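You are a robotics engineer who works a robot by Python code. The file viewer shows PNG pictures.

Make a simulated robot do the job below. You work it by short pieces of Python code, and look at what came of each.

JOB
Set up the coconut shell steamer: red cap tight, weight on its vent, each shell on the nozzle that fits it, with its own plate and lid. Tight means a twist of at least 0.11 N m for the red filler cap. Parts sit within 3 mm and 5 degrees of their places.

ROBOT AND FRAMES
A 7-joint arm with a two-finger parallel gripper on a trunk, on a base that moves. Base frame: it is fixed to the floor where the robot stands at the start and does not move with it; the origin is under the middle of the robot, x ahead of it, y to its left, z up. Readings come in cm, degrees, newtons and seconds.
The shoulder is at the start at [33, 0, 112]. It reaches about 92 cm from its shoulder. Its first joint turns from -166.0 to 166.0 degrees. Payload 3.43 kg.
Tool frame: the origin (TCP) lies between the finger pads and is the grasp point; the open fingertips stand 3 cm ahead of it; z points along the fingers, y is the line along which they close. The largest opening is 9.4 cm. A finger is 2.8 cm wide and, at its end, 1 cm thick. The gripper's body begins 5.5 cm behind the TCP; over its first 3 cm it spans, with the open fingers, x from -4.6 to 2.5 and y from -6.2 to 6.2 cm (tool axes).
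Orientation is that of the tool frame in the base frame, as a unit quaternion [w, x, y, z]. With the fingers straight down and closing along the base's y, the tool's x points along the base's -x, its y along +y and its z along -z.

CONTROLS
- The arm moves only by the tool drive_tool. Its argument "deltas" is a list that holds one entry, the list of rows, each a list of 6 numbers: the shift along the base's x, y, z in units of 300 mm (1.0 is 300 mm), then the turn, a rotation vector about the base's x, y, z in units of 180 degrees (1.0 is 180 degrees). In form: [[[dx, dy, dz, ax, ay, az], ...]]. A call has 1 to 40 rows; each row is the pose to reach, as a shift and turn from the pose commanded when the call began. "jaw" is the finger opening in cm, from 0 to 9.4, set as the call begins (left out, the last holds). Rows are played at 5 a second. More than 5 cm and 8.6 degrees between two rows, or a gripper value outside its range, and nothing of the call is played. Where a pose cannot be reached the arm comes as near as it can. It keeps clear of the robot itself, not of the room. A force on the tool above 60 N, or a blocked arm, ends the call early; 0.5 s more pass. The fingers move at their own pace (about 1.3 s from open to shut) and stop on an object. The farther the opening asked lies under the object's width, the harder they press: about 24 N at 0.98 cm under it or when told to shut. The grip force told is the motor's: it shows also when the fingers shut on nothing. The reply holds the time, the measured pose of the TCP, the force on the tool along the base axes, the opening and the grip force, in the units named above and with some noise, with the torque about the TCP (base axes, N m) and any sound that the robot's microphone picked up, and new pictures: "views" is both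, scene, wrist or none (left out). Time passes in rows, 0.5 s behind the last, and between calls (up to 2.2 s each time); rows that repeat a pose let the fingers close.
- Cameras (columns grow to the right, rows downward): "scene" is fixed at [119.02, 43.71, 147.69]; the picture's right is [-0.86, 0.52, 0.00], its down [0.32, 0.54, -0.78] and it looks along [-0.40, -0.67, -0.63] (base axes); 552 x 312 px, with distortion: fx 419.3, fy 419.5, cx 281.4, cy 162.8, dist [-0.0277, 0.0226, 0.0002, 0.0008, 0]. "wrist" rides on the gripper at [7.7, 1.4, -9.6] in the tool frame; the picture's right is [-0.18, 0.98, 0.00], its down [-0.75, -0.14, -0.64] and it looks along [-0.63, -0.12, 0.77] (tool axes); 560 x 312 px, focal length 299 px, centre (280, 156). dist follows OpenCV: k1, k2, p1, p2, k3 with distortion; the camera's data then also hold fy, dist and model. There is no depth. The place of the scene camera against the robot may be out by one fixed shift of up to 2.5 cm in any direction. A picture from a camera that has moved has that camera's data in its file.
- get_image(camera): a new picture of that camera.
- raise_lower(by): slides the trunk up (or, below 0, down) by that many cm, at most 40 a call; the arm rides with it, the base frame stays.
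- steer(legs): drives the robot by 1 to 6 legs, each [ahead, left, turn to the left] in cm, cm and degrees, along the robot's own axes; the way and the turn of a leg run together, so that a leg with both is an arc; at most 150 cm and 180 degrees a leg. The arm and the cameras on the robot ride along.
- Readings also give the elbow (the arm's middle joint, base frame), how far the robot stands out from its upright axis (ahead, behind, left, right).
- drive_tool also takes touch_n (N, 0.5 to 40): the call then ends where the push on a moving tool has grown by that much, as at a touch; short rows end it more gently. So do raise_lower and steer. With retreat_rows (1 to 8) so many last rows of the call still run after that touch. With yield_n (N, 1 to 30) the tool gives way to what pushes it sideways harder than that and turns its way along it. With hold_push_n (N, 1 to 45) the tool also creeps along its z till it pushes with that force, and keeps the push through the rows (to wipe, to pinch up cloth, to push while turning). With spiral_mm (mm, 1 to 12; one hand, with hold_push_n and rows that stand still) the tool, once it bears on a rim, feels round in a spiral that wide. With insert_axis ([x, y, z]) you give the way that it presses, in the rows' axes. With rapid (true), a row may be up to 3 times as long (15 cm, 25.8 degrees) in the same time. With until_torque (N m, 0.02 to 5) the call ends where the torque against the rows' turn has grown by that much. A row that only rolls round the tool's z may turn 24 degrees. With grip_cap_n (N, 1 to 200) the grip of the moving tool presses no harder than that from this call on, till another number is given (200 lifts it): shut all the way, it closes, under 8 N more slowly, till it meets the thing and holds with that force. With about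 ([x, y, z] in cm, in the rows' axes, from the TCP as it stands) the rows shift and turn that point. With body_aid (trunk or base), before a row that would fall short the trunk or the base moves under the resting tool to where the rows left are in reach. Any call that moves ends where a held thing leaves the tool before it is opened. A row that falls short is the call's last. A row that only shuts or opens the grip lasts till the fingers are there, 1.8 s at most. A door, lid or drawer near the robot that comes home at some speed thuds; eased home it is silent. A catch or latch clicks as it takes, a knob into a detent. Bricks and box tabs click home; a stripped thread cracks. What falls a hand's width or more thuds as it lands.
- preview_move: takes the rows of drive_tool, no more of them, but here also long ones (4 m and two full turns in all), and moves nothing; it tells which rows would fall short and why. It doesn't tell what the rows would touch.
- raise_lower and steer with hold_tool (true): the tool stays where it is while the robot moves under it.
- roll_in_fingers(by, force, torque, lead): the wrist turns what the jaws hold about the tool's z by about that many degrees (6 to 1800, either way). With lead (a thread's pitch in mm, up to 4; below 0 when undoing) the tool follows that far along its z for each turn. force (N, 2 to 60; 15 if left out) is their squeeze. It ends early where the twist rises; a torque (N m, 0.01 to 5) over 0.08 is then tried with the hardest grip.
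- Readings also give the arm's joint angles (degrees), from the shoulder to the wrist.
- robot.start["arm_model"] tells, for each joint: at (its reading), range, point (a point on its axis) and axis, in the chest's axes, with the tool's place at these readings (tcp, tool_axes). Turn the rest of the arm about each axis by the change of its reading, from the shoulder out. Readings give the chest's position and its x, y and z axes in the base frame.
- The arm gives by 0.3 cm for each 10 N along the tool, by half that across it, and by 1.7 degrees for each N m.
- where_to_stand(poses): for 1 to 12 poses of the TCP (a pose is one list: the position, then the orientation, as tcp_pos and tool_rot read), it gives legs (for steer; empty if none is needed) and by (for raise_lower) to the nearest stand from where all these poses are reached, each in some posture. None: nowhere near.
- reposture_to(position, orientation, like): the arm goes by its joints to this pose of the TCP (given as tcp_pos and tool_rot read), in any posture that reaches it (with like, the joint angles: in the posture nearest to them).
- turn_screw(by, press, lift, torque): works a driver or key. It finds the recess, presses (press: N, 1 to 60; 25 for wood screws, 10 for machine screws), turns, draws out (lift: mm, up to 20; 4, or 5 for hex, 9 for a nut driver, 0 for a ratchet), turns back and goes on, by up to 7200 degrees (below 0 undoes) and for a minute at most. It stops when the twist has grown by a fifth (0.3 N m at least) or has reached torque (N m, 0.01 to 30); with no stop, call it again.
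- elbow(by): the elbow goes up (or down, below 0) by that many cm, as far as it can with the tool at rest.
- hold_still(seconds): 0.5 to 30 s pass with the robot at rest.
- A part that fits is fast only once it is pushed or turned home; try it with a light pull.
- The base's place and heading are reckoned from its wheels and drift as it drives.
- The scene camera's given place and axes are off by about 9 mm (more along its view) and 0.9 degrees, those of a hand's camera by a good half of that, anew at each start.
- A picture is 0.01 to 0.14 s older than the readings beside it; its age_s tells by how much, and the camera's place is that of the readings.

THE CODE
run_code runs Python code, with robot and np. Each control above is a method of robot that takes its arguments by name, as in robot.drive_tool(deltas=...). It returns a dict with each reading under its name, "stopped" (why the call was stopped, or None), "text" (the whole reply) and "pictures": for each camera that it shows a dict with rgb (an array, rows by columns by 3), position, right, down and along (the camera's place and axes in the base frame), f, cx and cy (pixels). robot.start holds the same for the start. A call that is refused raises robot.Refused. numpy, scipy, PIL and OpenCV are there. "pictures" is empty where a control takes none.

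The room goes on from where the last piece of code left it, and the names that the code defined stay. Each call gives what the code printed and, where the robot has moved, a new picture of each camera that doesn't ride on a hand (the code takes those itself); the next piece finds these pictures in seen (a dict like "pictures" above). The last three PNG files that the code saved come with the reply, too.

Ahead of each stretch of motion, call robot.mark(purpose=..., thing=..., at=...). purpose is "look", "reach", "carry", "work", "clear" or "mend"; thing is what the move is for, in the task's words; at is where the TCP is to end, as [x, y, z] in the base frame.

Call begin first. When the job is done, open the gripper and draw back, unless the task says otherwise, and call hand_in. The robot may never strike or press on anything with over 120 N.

Request:
begin()

```text
The code runs in /workdir/runs/start0.
time_s: 0.0
tcp_pos: [40.61, -36.7, 112.44]
tool_rot: [-0.001, 0.0, 1.0, 0.0]
ft_force: [-0.3, 0.6, -0.5]
moment: [-0.02, -0.04, 0.0]
finger_gap: 9.4
grasp_force: 0.0
joint angles: [26.6, 96.5, 61.3, 106.7, -105.8, -115.2, -138.6]
elbow: [64.52, -19.3, 118.11]
trunk travel left (down, up): [-31.5, 29.5]
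robot x, y, heading: [-0.18, 0.3, -0.0]
stands out: [71.9, 45.0, 29.0, 47.0]
chest position: [33.04, -0.0, 112.01]
chest axes: [[1.0, 0.0, -0.0002], [0.0, 1.0, 0.0001], [0.0002, -0.0001, 1.0]]
at 0 s; pictures: scene
```

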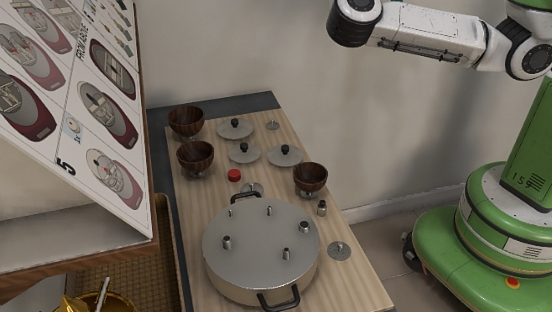

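```python
from PIL import Image
import cv2, json
print({k:v for k,v in robot.start.items() if k not in ('pictures','text')})
s=robot.get_image(camera='scene'); w=robot.get_image(camera='wrist')
print(s['text']); print(w['text'])
for r in (s,w):
    for k,p in r['pictures'].items():
        print(k,{a:b for a,b in p.items() if a!='rgb'})
S0=s['pictures']['scene']; W0=w['pictures']['wrist']
Image.fromarray(S0['rgb']).resize((1656,936),Image.LANCZOS).save('s.png')
Image.fromarray(W0['rgb']).resize((1680,936),Image.LANCZOS).save('w.png')
```

```text
{'stopped': None, 'time_s': 0.0, 'tcp_pos': [40.61, -36.7, 112.44], 'tool_rot': [-0.001, 0.0, 1.0, 0.0], 'ft_force': [-0.3, 0.6, -0.5], 'moment': [-0.02, -0.04, 0.0], 'finger_gap': 9.4, 'grasp_force': 0.0, 'joint angles': [26.6, 96.5, 61.3, 106.7, -105.8, -115.2, -138.6], 'elbow': [64.52, -19.3, 118.11], 'trunk travel left (down, up)': [-31.5, 29.5], 'robot x, y, heading': [-0.18, 0.3, -0.0], 'stands out': [71.9, 45.0, 29.0, 47.0], 'chest position': [33.04, -0.0, 112.01], 'chest axes': [[1.0, 0.0, -0.0002], [0.0, 1.0, 0.0001], [0.0002, -0.0001, 1.0]], 'arm_model': {'at': [26.57, 96.51, 61.25, 106.72, -105.79, -115.16, -138.55], 'range': [[-164.0, 164.0], [-66.0, 124.0], [-147.0, 147.0], [2.0, 147.0], [-164.0, 164.0], [-115.0, 115.0], [-172.0, 172.0]], 'point': [[-0.02, 0.01, 10.03], [-0.02, 0.01, 0.03], [9.87, -4.94, 1.29], [31.3, -19.33, 6.03], [26.87, -28.06, 11.43], [7.42, -36.64, 20.94], [7.43, -36.64, 13.94]], 'axis': [[0.0002, -0.0001, -1.0], [-0.4472, -0.8944, 0.0], [0.8886, -0.4443, 0.1136], [-0.126, -0.4747, -0.8711], [-0.678, -0.5998, 0.4249], [-0.6625, 0.749, 0.0001], [0.0002, 0.0003, -1.0]], 'slides': [False, False, False, False, False, False, False], 'tcp': [7.43, -36.63, 0.44], 'tool_axes': [[-1.0, -0.0008, -0.0002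], [-0.0008, 1.0, 0.0003], [0.0002, 0.0003, -1.0]]}}
taken
taken
scene {'position': array([119.02,  43.71, 147.69]), 'right': array([-0.8567,  0.5157,  0.    ]), 'down': array([ 0.3245,  0.539 , -0.7773]), 'along': array([-0.4009, -0.6659, -0.6292]), 'f': 419.3, 'cx': 281.4, 'cy': 162.8, 'fy': 419.5, 'dist': array([-0.0277,  0.0226,  0.0002,  0.0008,  0.    ]), 'model': 'radial', 'age_s': 0.109}
wrist {'position': array([ 32.74, -35.07, 122.18]), 'right': array([1.824e-01, 9.833e-01, 9.000e-04]), 'down': array([ 0.7538, -0.1404,  0.6418]), 'along': array([ 0.6312, -0.1163, -0.7669]), 'f': 298.7, 'cx': 280.0, 'cy': 156.0, 'age_s': 0.027}
at 0 s; pictures: s.png, w.png
```

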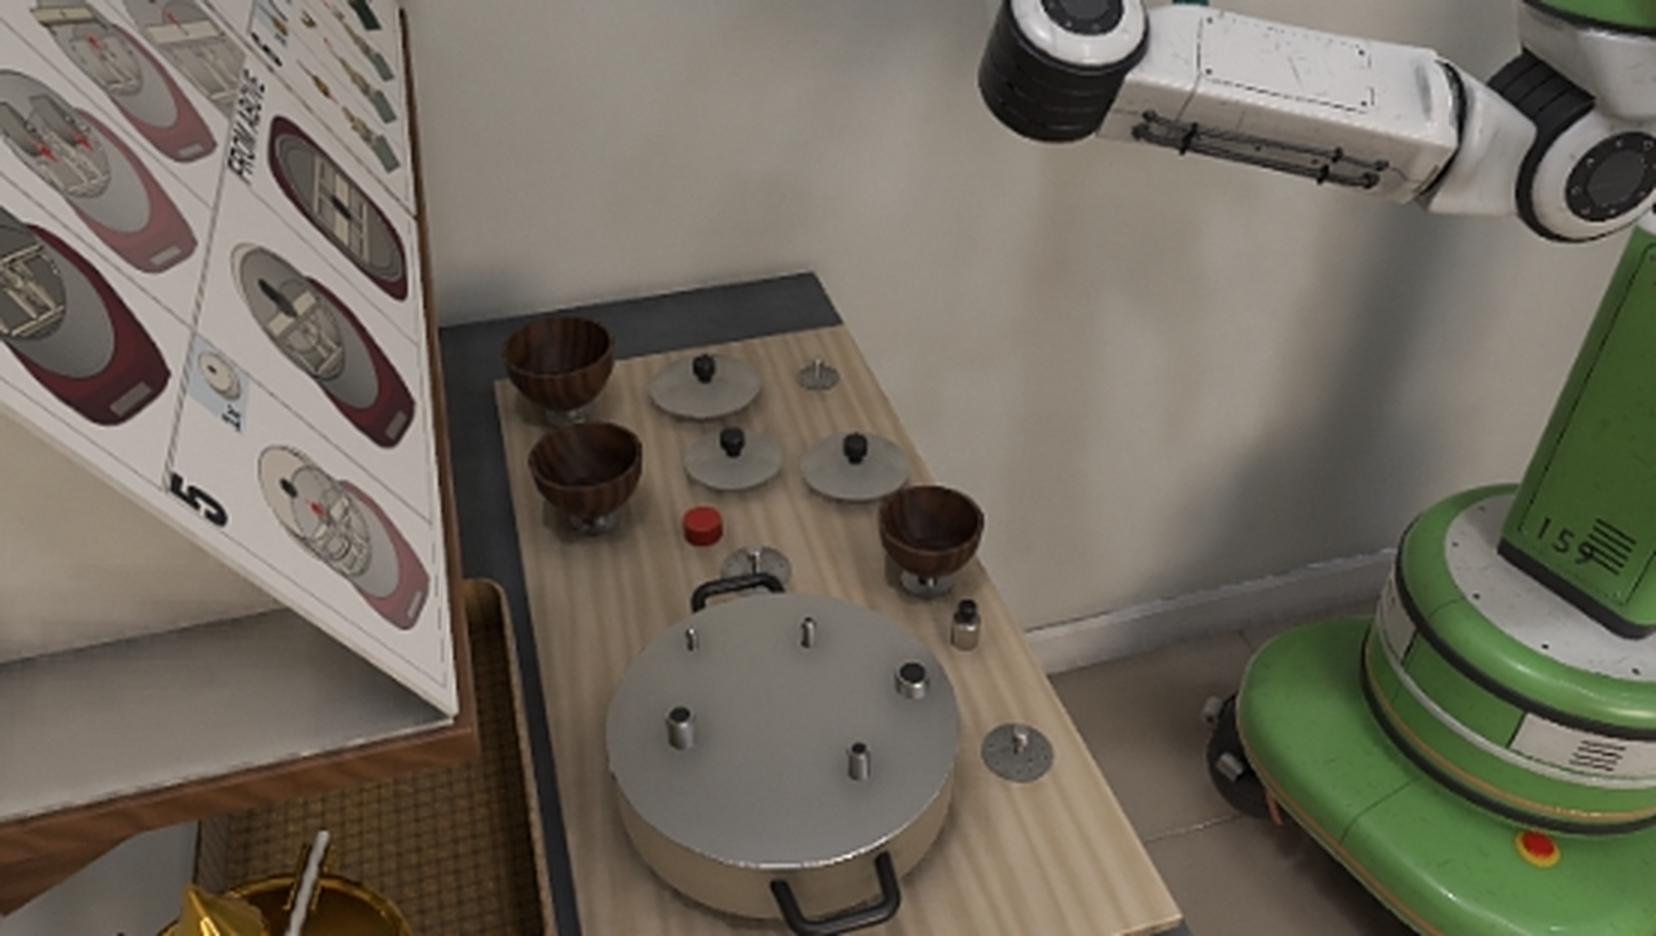

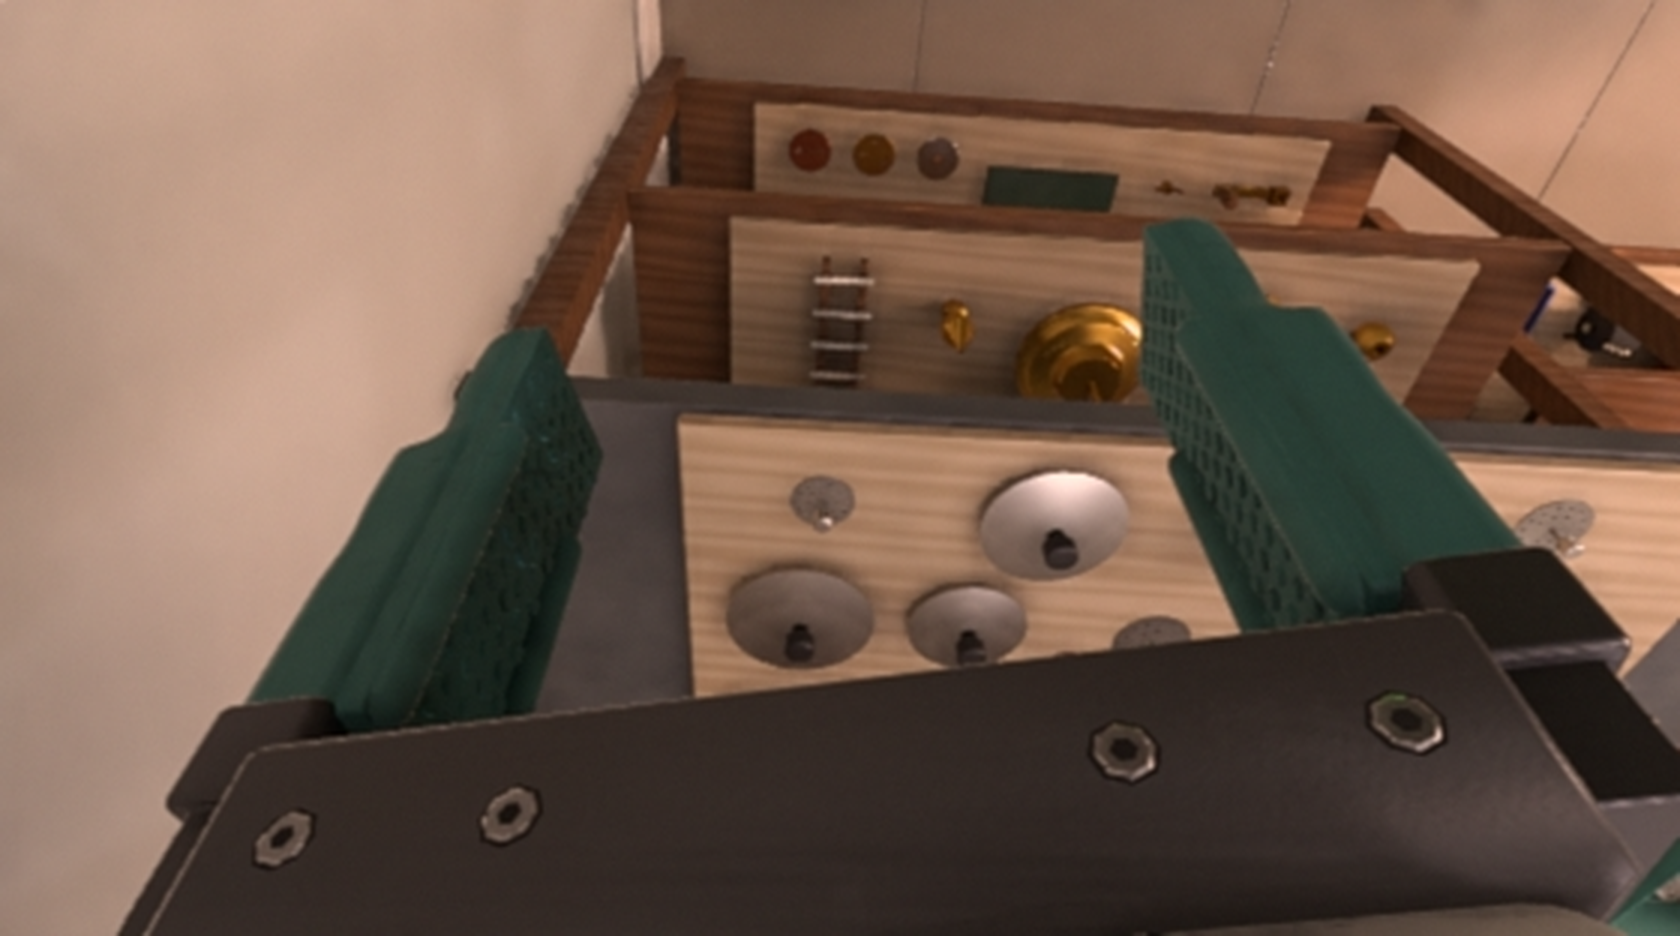

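```python
from scipy.spatial.transform import Rotation as R
from scipy.optimize import least_squares
def grab(cam,n=6):
    ps=[robot.get_image(camera=cam)['pictures'][cam] for i in range(n)]
    p=dict(ps[-1]); p['rgb']=np.mean([q['rgb'].astype(float) for q in ps],0)
    for k in ('position','right','down','along'): p[k]=np.mean([q[k] for q in ps],0)
    return p
def Kof(p): return np.array([[p['f'],0,p['cx']],[0,p.get('fy',p['f']),p['cy']],[0,0,1.]])
def Rof(p):
    M=np.array([p['right'],p['down'],p['along']],float); u,s,v=np.linalg.svd(M); return u@v
def ray(p,u,v):
    d=p.get('dist',None)
    xy=cv2.undistortPoints(np.array([[[u,v]]],float),Kof(p),np.array(d,float) if d is not None else None)[0,0]
    r=Rof(p).T@np.array([xy[0],xy[1],1]); return np.array(p['position'],float),r/np.linalg.norm(r)
def onz(p,u,v,z):
    o,r=ray(p,u,v); return o+r*(z-o[2])/r[2]
def proj(p,P):
    P=np.atleast_2d(np.array(P,float)); c=(P-p['position'])@Rof(p).T
    d=p.get('dist',None)
    return cv2.projectPoints(c,np.zeros(3),np.zeros(3),Kof(p),np.array(d,float) if d is not None else np.zeros(5))[0][:,0]
def tri(rs):
    A=np.zeros((3,3));b=np.zeros(3)
    for o,r in rs:
        M=np.eye(3)-np.outer(r,r);A+=M;b+=M@o
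    P=np.linalg.solve(A,b); return P,[np.linalg.norm(np.cross(P-o,r)) for o,r in rs]
def crop(p,box,k,name,grid=10,gain=1.0,pts=None):
    x0,y0,x1,y1=box
    im=np.clip(p['rgb'][y0:y1,x0:x1].astype(float)*gain,0,255).astype(np.uint8)
    im=cv2.resize(im,None,fx=k,fy=k,interpolation=cv2.INTER_CUBIC)
    if grid:
        for x in range(-(-x0//grid)*grid,x1,grid):
            X=int((x-x0+.5)*k); cv2.line(im,(X,0),(X,8),(255,255,0),1); cv2.putText(im,str(x),(X-12,20),0,0.38,(255,255,0),1)
        for y in range(-(-y0//grid)*grid,y1,grid):
            Y=int((y-y0+.5)*k); cv2.line(im,(0,Y),(8,Y),(255,255,0),1); cv2.putText(im,str(y),(10,Y+4),0,0.38,(255,255,0),1)
    if pts is not None:
        for u,v in pts: cv2.circle(im,(int(round((u-x0+.5)*k-.5)),int(round((v-y0+.5)*k-.5))),1,(0,255,0),-1)
    Image.fromarray(im).save(name)
S0=grab('scene',10);W0=grab('wrist',10)
f3=lambda a:((a[0]+.5)/3-.5,(a[1]+.5)/3-.5)
for n,a,b in [('plate s',(818,377),(822,502)),('knobA',(705,362),(800,650)),('knobB',(733,434),(971,655)),('knobC',(855,440),(1061,555)),('plate L',(1017,752),(1555,525)),('board corner',(843,325),(678,417))]:
    print(n,tri([ray(S0,*f3(a)),ray(W0,*f3(b))]))
crop(S0,(155,95,345,215),8,'a.png',gain=1.3)
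crop(S0,(185,180,365,312),8,'b.png',gain=1.3)
crop(W0,(220,130,560,240),5,'c.png')
```

```text
plate s (array([ 69.62300664, -43.16800767,  80.48705578]), [np.float64(0.14086417842236373), np.float64(0.1408641784223641)])
knobA (array([ 79.69295786, -46.61604675,  83.67930341]), [np.float64(0.1022273717773957), np.float64(0.10222737177740467)])
knobB (array([ 82.50897448, -35.34466818,  83.59228224]), [np.float64(0.1487831057485514), np.float64(0.14878310574854567)])
knobC (array([ 73.95901078, -29.12505232,  83.58401388]), [np.float64(0.251477225514497), np.float64(0.25147722551446167)])
plate L (array([80.50213599,  2.77885569, 80.24804898]), [np.float64(0.25696580307227795), np.float64(0.2569658030723009)])
board corner (array([ 62.22802419, -50.50984683,  79.8668139 ]), [np.float64(0.3827870216648317), np.float64(0.3827870216648461)])
at 0 s; pictures: a.png, b.png, c.png
```

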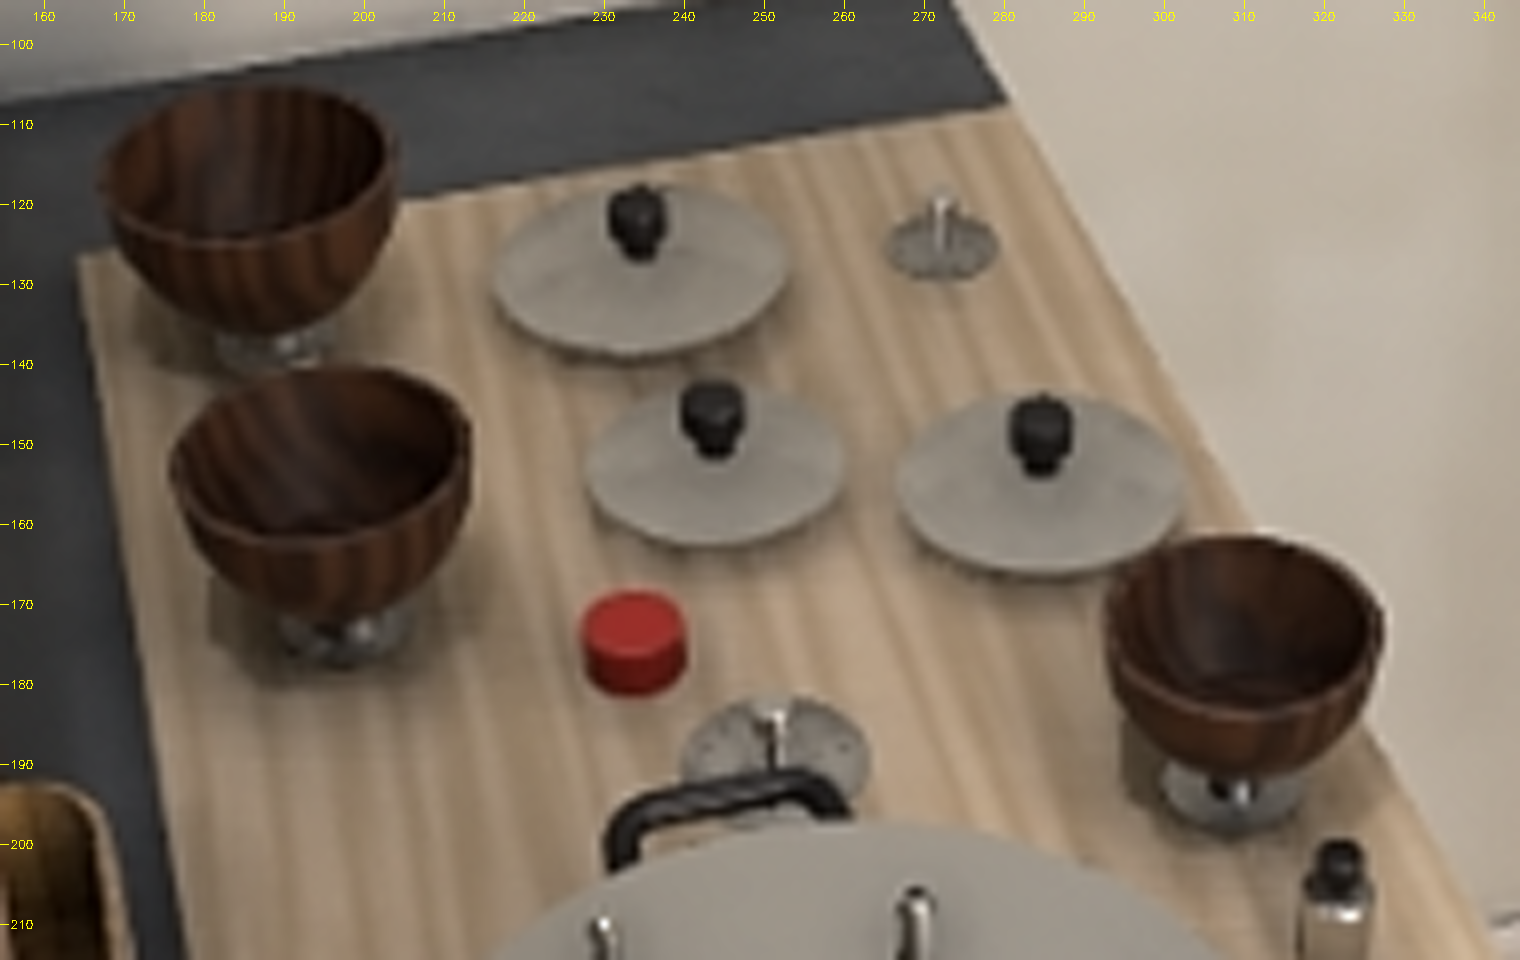

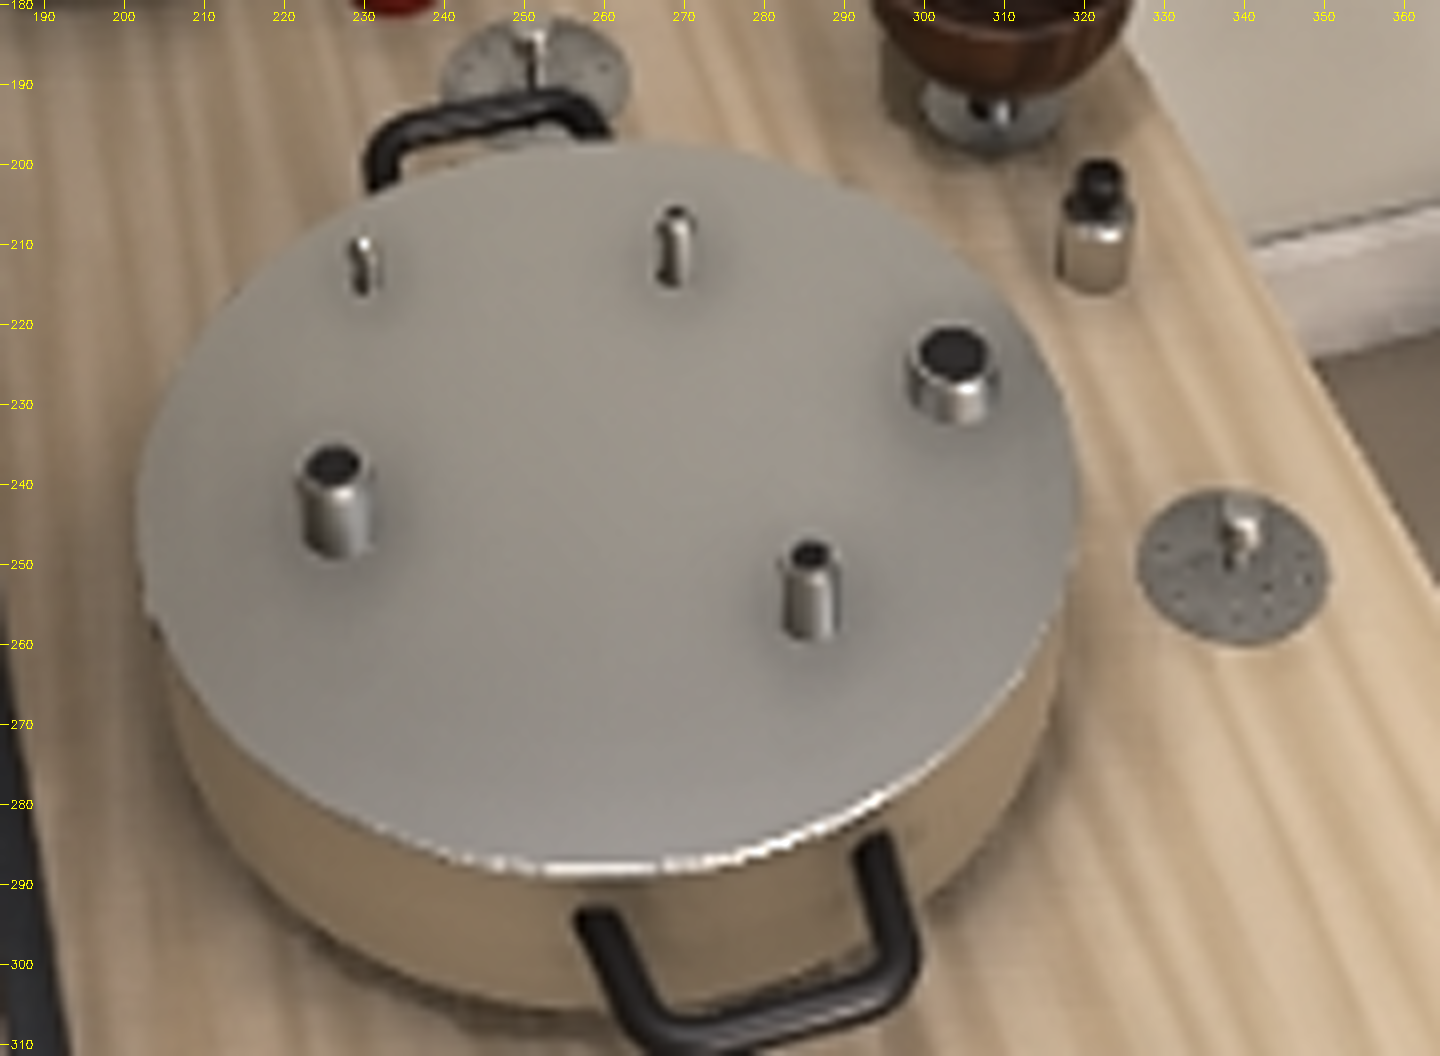

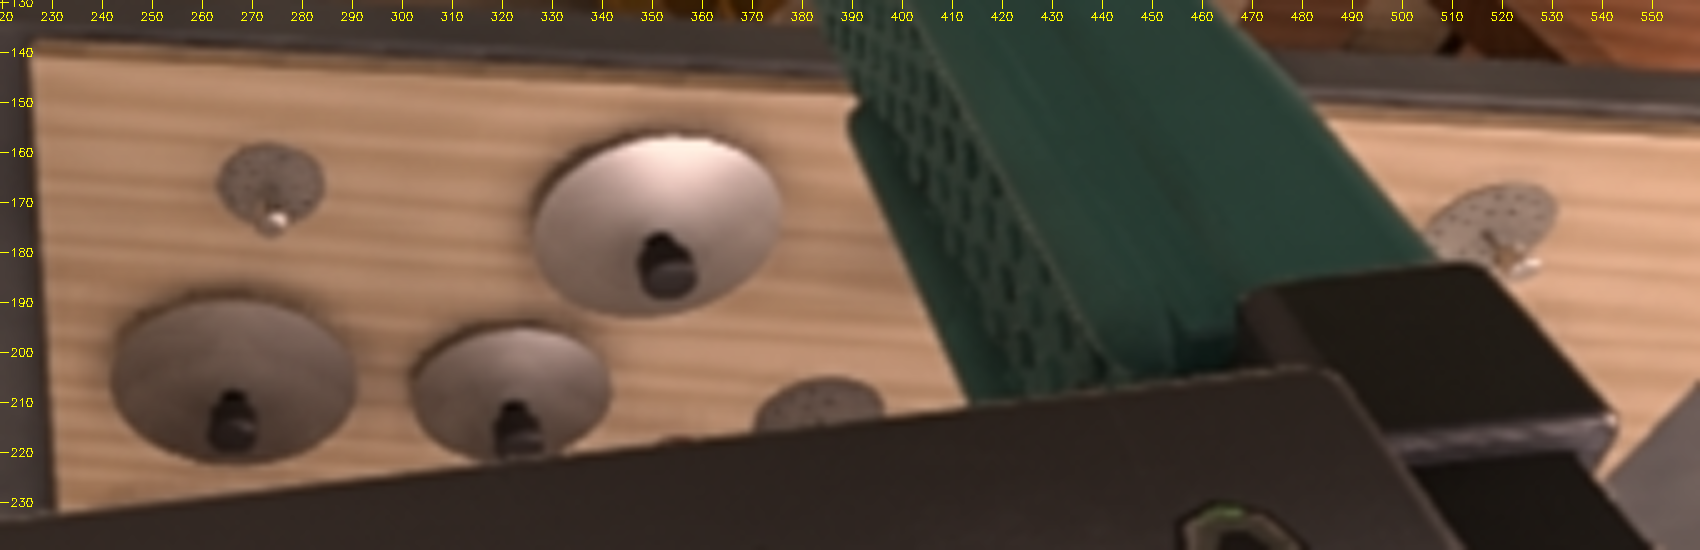

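```python
np.set_printoptions(precision=2,suppress=True,linewidth=160)
A=lambda x,y:(155+(x+.5)/8-.5,95+(y+.5)/8-.5)
B=lambda x,y:(185+(x+.5)/8-.5,180+(y+.5)/8-.5)
def vert(p,base,top,z0):
    P=onz(p,*base,z0); o,r=ray(p,*top)
    t=np.dot(P[:2]-o[:2],r[:2])/np.dot(r[:2],r[:2]); return P,o+r*t
def wid(p,P,px): return px/p['f']*np.dot(P-p['position'],p['along'])
zt=80.1
for n,b,t,wpx in [('shell L',A(275,345),A(250,165),300),('shell M',A(345,625),A(321,453),305),('shell S',A(1232,787),A(1243,625),282),('cap',A(635,665),A(633,624),104),('weight',B(1093,272),B(1102,172),72),('plate1',A(943,245),A(943,198),112),('plate2',A(777,762),A(772,712),188),('plate3',B(1232,568),B(1241,510),192),('lidA',A(641,275),A(637,198),300),('lidB',A(716,468),A(713,395),260),('lidC',A(1042,488),A(1042,410),292)]:
    P,T=vert(S0,b,t,zt); print(n,P,T,round(wid(S0,T if 'shell' in n else P,wpx/8),2))
def circ(pts):
    pts=np.array(pts)[:,:2];M=np.c_[2*pts,np.ones(len(pts))];s=np.linalg.lstsq(M,(pts**2).sum(1),rcond=None)[0]
    r=np.sqrt(s[2]+s[0]**2+s[1]**2);return s[:2],r,np.std(np.linalg.norm(pts-s[:2],axis=1))
top=[(137,520),(230,298),(640,140),(900,205),(1080,490),(1020,680),(800,838),(590,877),(350,815),(180,660)]
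for z in (86,87,88,89,90,91): print(z,circ([onz(S0,*B(*q),z) for q in top]))
print(circ([onz(S0,*B(*q),zt) for q in [(190,780),(290,915),(450,990),(580,1010),(800,978),(930,900),(1040,760)]]))
for n,b,t,wpx in [('vent',B(364,288),B(362,241),26),('noz S',B(672,277),B(676,213),36),('noz M',B(810,622),B(810,553),56),('noz L',B(338,535),B(333,464),72),('neck',B(951,395),B(953,352),90)]:
    P,T=vert(S0,b,t,88.5); print(n,P,T,round(wid(S0,T,wpx/8),2))
```

```text
shell L [ 92.21 -50.53  80.1 ] [ 92.05 -50.48  87.42] 9.97
shell M [ 95.86 -35.24  80.1 ] [ 95.74 -35.2   86.82] 9.11
shell S [ 76.29 -14.88  80.1 ] [ 76.24 -14.85  86.35] 7.96
cap [ 88.94 -28.86  80.1 ] [ 88.88 -28.84  81.74] 3.19
weight [77.63 -7.85 80.1 ] [77.62 -7.84 83.97] 2.01
plate1 [ 69.28 -43.92  80.1 ] [ 69.26 -43.9   82.11] 4.03
plate2 [ 87.25 -22.74  80.1 ] [ 87.3  -22.76  82.09] 5.58
plate3 [80.63  2.52 80.1 ] [80.61  2.54 82.36] 4.89
lidA [ 79.45 -47.82  80.1 ] [ 79.37 -47.79  83.35] 10.67
lidB [ 82.29 -36.41  80.1 ] [ 82.23 -36.38  83.08] 8.57
lidC [ 73.64 -29.95  80.1 ] [ 73.65 -29.96  83.28] 9.56
86 (array([94.82, -4.  ]), np.float64(11.29128507077194), np.float64(0.07620794696209747))
87 (array([95.21, -3.23]), np.float64(11.108252406310218), np.float64(0.07497260984154974))
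88 (array([95.6 , -2.46]), np.float64(10.925219741838605), np.float64(0.07373727272132624))
89 (array([95.99, -1.68]), np.float64(10.742187077375032), np.float64(0.0725019356008485))
90 (array([96.38, -0.91]), np.float64(10.559154412911036), np.float64(0.07126659848037206))
91 (array([96.78, -0.14]), np.float64(10.376121748437143), np.float64(0.0700312613602142))
(array([94.74, -4.34]), np.float64(11.296335027147613), np.float64(0.05079206414091107))
vent [ 98.26 -10.13  88.5 ] [ 98.19 -10.1   90.1 ] 0.62
noz S [91.66 -6.59 88.5 ] [91.54 -6.53 90.68] 0.86
noz M [94.25  4.06 88.5 ] [94.26  4.05 90.84] 1.2
noz L [102.09  -3.5   88.5 ] [102.01  -3.47  90.89] 1.59
neck [87.94  0.11 88.5 ] [87.94  0.11 89.97] 2.09
at 0 s; pictures: none, as the robot has not moved
```

```python
F=lambda x,y:f3((x,y))
print('table edge',[onz(S0,*F(*q),79) for q in [(815,272),(1190,930),(440,330)]])
print('board',[onz(S0,*F(*q),80) for q in [(843,325),(1182,915),(495,382),(582,930)]])
print('wall floor',[onz(S0,*F(*q),0) for q in [(1050,675),(1385,590)]])
print('wall floor w',[onz(W0,*F(*q),0) for q in [(660,10),(662,55)]])
print('legs w',[onz(W0,*F(*q),0) for q in [(675,60),(1383,107)]])
print('table edge w',[onz(W0,*F(*q),79) for q in [(600,400),(1660,462)]])
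for z in (20,25,30): print('base',z,[onz(S0,*F(*q),z) for q in [(1240,700),(1270,640),(1300,790),(1450,920)]])
for z in (100,110,120,130): print('shelf',z,[onz(S0,*F(*q),z) for q in [(478,735),(410,10),(0,830)]])
for n,b,t,wpx in [('vent',B(364,288),B(362,241),26),('noz S',B(672,277),B(676,213),36),('noz M',B(810,622),B(810,553),56),('noz L',B(338,535),B(333,464),72),('neck',B(951,395),B(953,352),90)]:
    P,T=vert(S0,b,t,86); print(n,P,T,round(wid(S0,T,wpx/8),2))
print(robot.where_to_stand(poses=[[92,-50.5,90,0,0,1,0],[101,-5.4,100,0,0,1,0],[69,-44,84,0,0,1,0],[80.6,2.5,84,0,0,1,0]]))
Image.fromarray(np.clip(W0['rgb']*1.5,0,255).astype(np.uint8)).resize((1680,936),Image.LANCZOS).save('w.png')
```

```text
table edge [array([ 58.44, -63.4 ,  79.  ]), array([79.25, 18.24, 79.  ]), array([ 97.64, -73.02,  79.  ])]
board [array([ 62.34, -50.89,  80.  ]), array([79.54, 17.6 , 80.  ]), array([ 96.23, -59.28,  80.  ]), array([111.02,  -0.16,  80.  ])]
wall floor [array([ 21.23, -56.02,   0.  ]), array([-39.83, -41.85,   0.  ])]
wall floor w [array([ 55.96, -62.17,   0.  ]), array([ 61.05, -63.54,   0.  ])]
legs w [array([ 61.94, -62.09,   0.  ]), array([84.79, 28.68,  0.  ])]
table edge w [array([ 60.46, -54.63,  79.  ]), array([77.09,  8.8 , 79.  ])]
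base 20 [array([ 15.47, -25.76,  20.  ]), array([  3.78, -31.71,  20.  ]), array([ 19.76, -11.03,  20.  ]), array([18.85, 10.8 , 20.  ])]
base 25 [array([ 19.53, -23.04,  25.  ]), array([  8.29, -28.76,  25.  ]), array([23.65, -8.89, 25.  ]), array([22.78, 12.09, 25.  ])]
base 30 [array([ 23.58, -20.32,  30.  ]), array([ 12.81, -25.8 ,  30.  ]), array([27.54, -6.74, 30.  ]), array([26.7 , 13.38, 30.  ])]
shelf 100 [array([113.75,   0.28, 100.  ]), array([  86.35, -107.87,  100.  ]), array([134.28,  -5.53, 100.  ])]
shelf 110 [array([114.86,   9.39, 110.  ]), array([ 93.2 , -76.08, 110.  ]), array([131.08,   4.8 , 110.  ])]
shelf 120 [array([115.96,  18.5 , 120.  ]), array([100.05, -44.3 , 120.  ]), array([127.88,  15.12, 120.  ])]
shelf 130 [array([117.07,  27.6 , 130.  ]), array([106.9 , -12.52, 130.  ]), array([124.68,  25.45, 130.  ])]
vent [ 97.38 -12.4   86.  ] [ 97.31 -12.37  87.67] 0.65
noz S [90.5  -8.72 86.  ] [90.38 -8.65 88.28] 0.9
noz M [93.2   2.38 86.  ] [93.22  2.38 88.44] 1.25
noz L [101.38  -5.49  86.  ] [101.29  -5.46  88.49] 1.65
neck [86.63 -1.73 86.  ] [86.63 -1.73 87.53] 2.18
{'stopped': None, 'text': 'legs: [[15.0, -15.0, 0.0]]\nby: 0.0', 'legs': [[15.0, -15.0, 0.0]], 'by': 0.0, 'pictures': {}}
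at 0 s; pictures: scene, w.png
```

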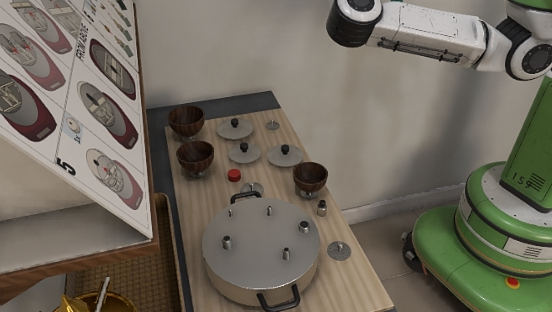

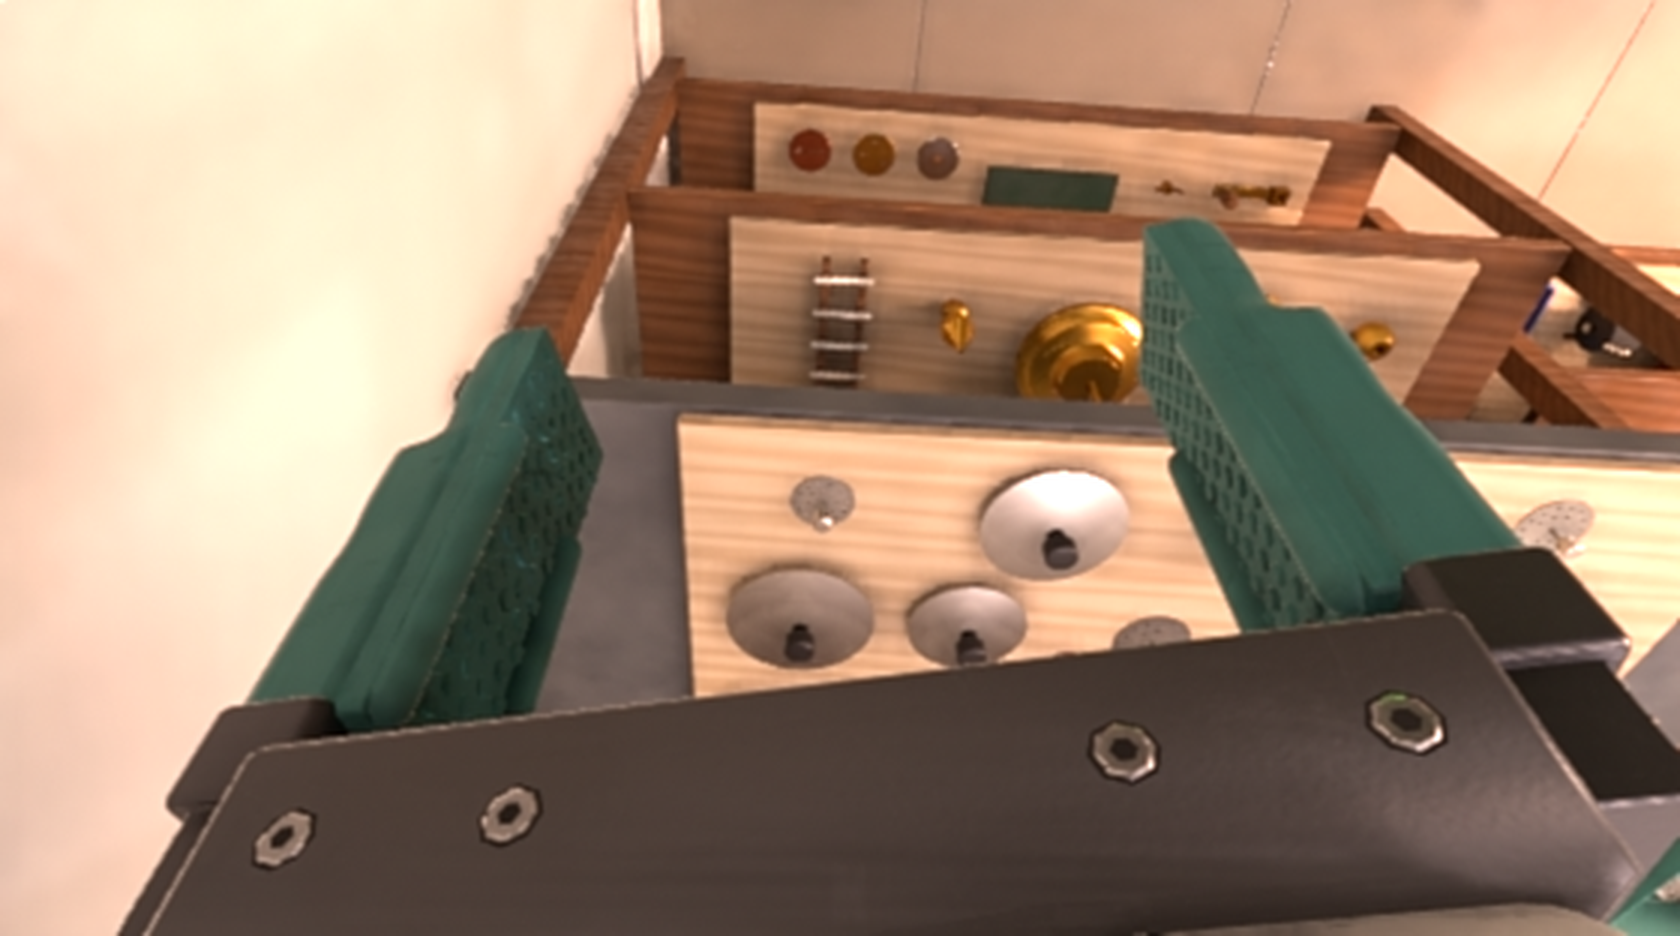

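```python
ps=[robot.get_image(camera='wrist') for i in range(4)]
print(ps[0].keys()); print([p['pictures']['wrist']['position'] for p in ps])
robot.mark(purpose='reach',thing='red cap',at=[49.5,-44.5,112.4])
r=robot.steer(legs=[[16,0,-10]]); print(r['text'])
W1=grab('wrist',6); print({k:v for k,v in W1.items() if k!='rgb'})
Image.fromarray(np.clip(W1['rgb']*1.2,0,255).astype(np.uint8)).resize((1680,936),Image.LANCZOS).save('w.png')
```

```text
dict_keys(['stopped', 'text', 'taken', 'pictures'])
[array([ 32.74, -35.07, 122.18]), array([ 32.74, -35.07, 122.18]), array([ 32.74, -35.07, 122.18]), array([ 32.74, -35.07, 122.18])]
time_s: 1.9
tcp_pos: [49.67, -44.56, 112.46]
tool_rot: [0.001, 0.087, 0.996, 0.0]
ft_force: [-0.8, 0.1, -0.4]
moment: [-0.02, 0.01, 0.02]
finger_gap: 9.4
grasp_force: 0.2
joint angles: [26.6, 96.5, 61.3, 106.7, -105.8, -115.2, -138.5]
elbow: [76.08, -31.49, 118.21]
trunk travel left (down, up): [-31.5, 29.5]
robot x, y, heading: [16.1, -1.26, -10.2]
stands out: [71.9, 45.0, 30.8, 47.0]
chest position: [48.62, -7.01, 112.06]
chest axes: [[0.985, -0.1725, 0.0], [0.1725, 0.985, 0.0], [0.0, 0.0, 1.0]]
{'position': array([ 42.25, -41.79, 122.16]), 'right': array([0.35, 0.94, 0.  ]), 'down': array([ 0.72, -0.27,  0.64]), 'along': array([ 0.6 , -0.22, -0.77]), 'f': 298.7, 'cx': 280.0, 'cy': 156.0, 'age_s': 0.036}
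at 2 s; pictures: scene, w.png
```

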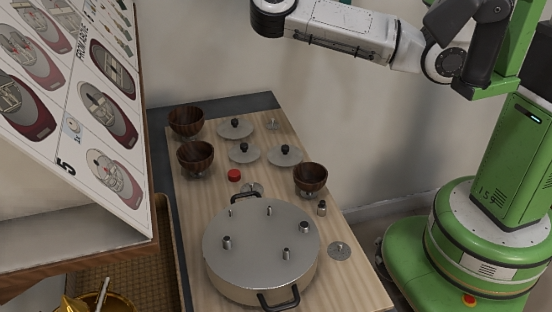

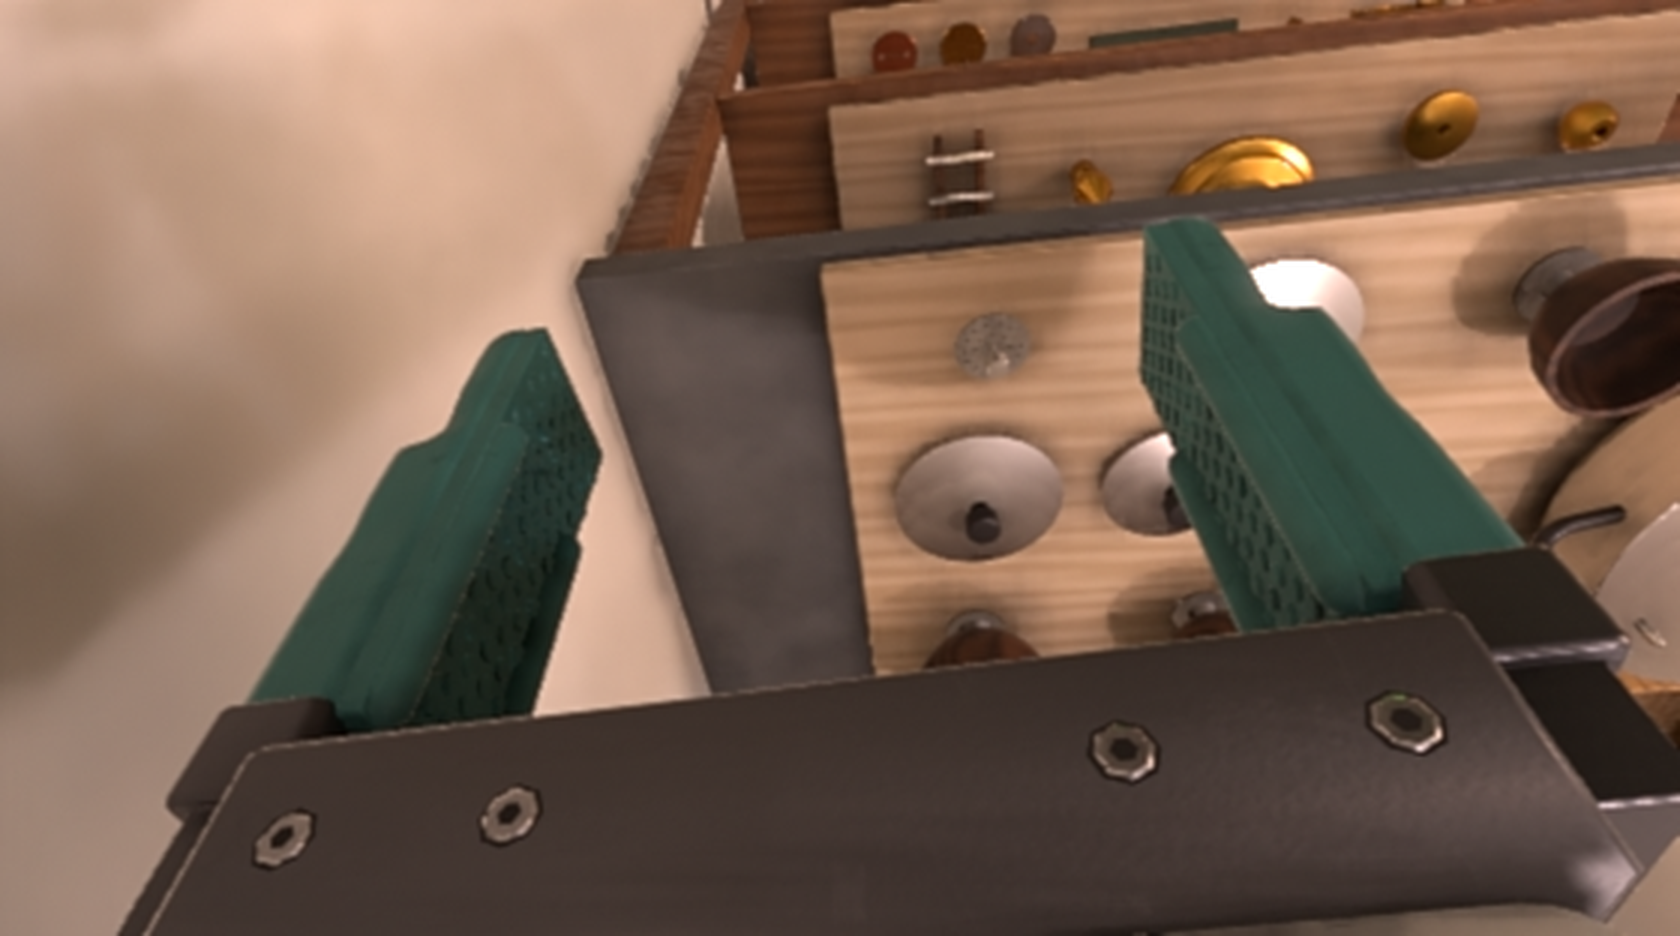

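```python
from scipy.spatial.transform import Slerp
R0=R.from_matrix(np.diag([-1.,1,-1]))
def Ry(yaw): return R.from_euler('z',yaw,degrees=True)*R0
def q2R(q): return R.from_quat([q[1],q[2],q[3],q[0]])
def R2q(r): q=r.as_quat(); return [q[3],q[0],q[1],q[2]]
LOG=[]
MR=(Ry(0).as_matrix().T@Rof(W0).T)   # camera axes (columns) in tool
MP=np.array([7.7,1.4,-9.6])
def tool_of(p):
    Rt=Rof(p).T@MR.T; return np.array(p['position'])-Rt@MP,R.from_matrix(Rt)
def cur(): return tool_of(robot.get_image(camera='wrist')['pictures']['wrist'])
def ypr(r): 
    return (r*R0.inv()).as_euler('ZYX',degrees=True)
def camat(P,r):
    M=r.as_matrix()@MR; return dict(position=np.array(P)+r.apply(MP),right=M[:,0],down=M[:,1],along=M[:,2],f=298.7,cx=280.,cy=156.)
def path(P0,Q0,wps,v=20,w=38,blend=3.0,ramp=0.4):
    # wps: list of (pos, rot or None); corners rounded; returns poses at 5 Hz
    Ps=[np.array(P0,float)];Qs=[Q0]
    for p,q in wps: Ps.append(np.array(p,float));Qs.append(q if q is not None else Qs[-1])
    T=[0]
    for i in range(1,len(Ps)):
        T.append(T[-1]+max(np.linalg.norm(Ps[i]-Ps[i-1])/v,np.degrees((Qs[i]*Qs[i-1].inv()).magnitude())/w,1e-3))
    T=np.array(T);Ps=np.array(Ps);sl=Slerp(T,R.concatenate(Qs))
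    lin=lambda t:np.array([np.interp(t,T,Ps[:,k]) for k in range(3)])
    def pos(t):
        for i in range(1,len(T)-1):
            h=min(blend/v,(T[i]-T[i-1])/2,(T[i+1]-T[i])/2)
            if abs(t-T[i])<h:
                u=(t-T[i]+h)/(2*h); return (1-u)**2*lin(T[i]-h)+2*u*(1-u)*Ps[i]+u*u*lin(T[i]+h)
        return lin(t)
    n=max(2,int(np.ceil((T[-1]+ramp)/0.2))); D=n*0.2; a=min(ramp,D/2)
    tt=np.linspace(0,D,n*20+1); vel=np.minimum(1,np.minimum(tt,D-tt)/a); s=np.r_[0,np.cumsum((vel[1:]+vel[:-1])/2)]; s=np.clip(s/s[-1]*T[-1],0,T[-1])
    return [(pos(t),sl(t)) for t in s[20::20]]
def rows_of(poses,P0,Q0):
    return [[float(x) for x in np.r_[(p-P0)/30,(q*Q0.inv()).as_rotvec()/np.pi]] for p,q in poses]
def brief(r):
    P,Q=cur(); LOG.append((r,P,Q))
    print('t',r['time_s'],'tcp',r['tcp_pos'],'camtcp',P,'ypr',ypr(Q),'F',r['ft_force'],'M',r['moment'],'gap',r['finger_gap'],'gf',r['grasp_force'],'stop',r['stopped'],'\n   j',r['joint angles'],'elbow',r['elbow'])
    known=('time_s','tcp_pos','tool_rot','ft_force','moment','finger_gap','grasp_force','joint angles','elbow','trunk travel','robot x','stands out','chest')
    for l in r['text'].split('\n'):
        if not l.startswith(known): print('   >',l)
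def go(wps,v=20,w=38,blend=3.0,hold=0,preview=False,**kw):
    P0,Q0=cur(); rows=rows_of(path(P0,Q0,wps,v,w,blend),P0,Q0); rows+= [rows[-1]]*hold
    if preview: print(len(rows),robot.preview_move(deltas=[rows])['text']); return
    r=robot.drive_tool(deltas=[rows],**kw); brief(r); return r
def rel(rows,**kw):
    r=robot.drive_tool(deltas=[[[float(x) for x in np.r_[np.array(a[:3])/30,np.array(a[3:] if len(a)>3 else [0,0,0])/180]] for a in rows]],**kw); brief(r); return r
def show(p,name='w.png',gain=1.2,pts=None): crop(p,(0,0,p['rgb'].shape[1],p['rgb'].shape[0]),3,name,grid=50,gain=gain,pts=pts)
P,Q=cur();print(P,ypr(Q))
OBJ=dict(shL=[92.1,-50.5,82.5],shM=[95.8,-35.2,82.5],shS=[76.3,-14.9,82.5],cap=[88.9,-28.85,81.7],weight=[77.6,-7.85,83],neck=[86.6,-1.7,87.5],vent=[97.4,-12.4,87.7],nS=[90.4,-8.7,88.3],nM=[93.2,2.4,88.4],nL=[101.3,-5.5,88.4])
for P,y in [([70,-30,108],0),([72,-26,108],5),([85,-29,103],-10),([88.9,-28.9,92],0)]:
    c=camat(P,Ry(y)); print(P,y,{k:(proj(c,v)[0].round().tolist(),int(np.degrees(np.arctan2(np.linalg.norm((v-c['position'])[:2]),(c['position']-v)[2])))) for k,v in OBJ.items()})
go([([72,-28,107],Ry(5)),([88.9,-28.9,95],Ry(0)),([88.9,-28.9,84],None)],preview=True)
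```

```text
[ 49.59 -44.5  112.56] [-9.95  0.02  0.01]
[70, -30, 108] 0 {'shL': ([180.0, 175.0], 46), 'shM': ([277.0, 178.0], 44), 'shS': ([420.0, 34.0], 29), 'cap': ([311.0, 136.0], 36), 'weight': ([485.0, 36.0], 36), 'neck': ([541.0, 116.0], 50), 'vent': ([434.0, 191.0], 52), 'nS': ([474.0, 153.0], 49), 'nM': ([562.0, 158.0], 56), 'nL': ([481.0, 206.0], 57)}
[72, -26, 108] 5 {'shL': ([135.0, 160.0], 46), 'shM': ([237.0, 171.0], 43), 'shS': ([381.0, 32.0], 24), 'cap': ([272.0, 129.0], 34), 'weight': ([443.0, 39.0], 32), 'neck': ([493.0, 123.0], 47), 'vent': ([390.0, 192.0], 49), 'nS': ([428.0, 156.0], 46), 'nM': ([511.0, 166.0], 53), 'nL': ([434.0, 210.0], 55)}
[85, -29, 103] -10 {'shL': ([138.0, 136.0], 43), 'shM': ([263.0, 124.0], 33), 'shS': ([434.0, -198.0], 20), 'cap': ([294.0, 49.0], 20), 'weight': ([558.0, -231.0], 31), 'neck': ([688.0, -99.0], 46), 'vent': ([493.0, 97.0], 44), 'nS': ([559.0, 7.0], 41), 'nM': ([729.0, -12.0], 53), 'nL': ([575.0, 112.0], 52)}
[88.9, -28.9, 92] 0 {'shL': ([25.0, 146.0], 53), 'shM': ([221.0, 154.0], 40), 'shS': ([620.0, -369.0], 35), 'cap': ([281.0, 56.0], 21), 'weight': ([854.0, -380.0], 47), 'neck': ([981.0, -73.0], 61), 'vent': ([558.0, 174.0], 57), 'nS': ([716.0, 64.0], 57), 'nM': ([943.0, 80.0], 67), 'nL': ([653.0, 209.0], 66)}
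18 every row is in reach
at 2 s; pictures: scene
```

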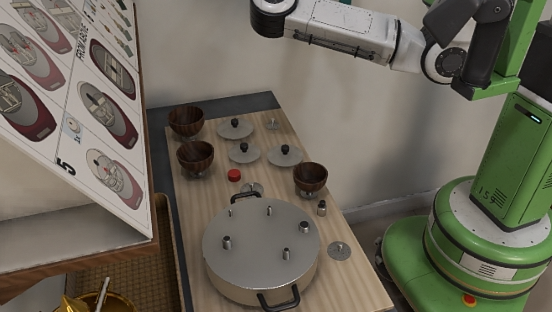

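```python
robot.mark(purpose='reach',thing='red cap',at=[88.9,-28.9,83.4])
go([([71,-29,106],Ry(5))])
W2=grab('wrist',8); show(W2)
```

```text
t 4.3 tcp [71.12, -28.88, 105.93] camtcp [ 71.03 -29.03 105.99] ypr [ 4.77  0.18 -0.17] F [0.3, 1.0, -0.4] M [-0.01, -0.01, -0.01] gap 9.4 gf 0.2 stop None 
   j [-28.3, 101.5, 72.3, 123.3, -109.7, -97.9, -113.0] elbow [83.86, 0.79, 120.59]
   > joints allow a turn about the tool's z of: [290.0, -60.0]
at 4 s; pictures: scene, w.png
```

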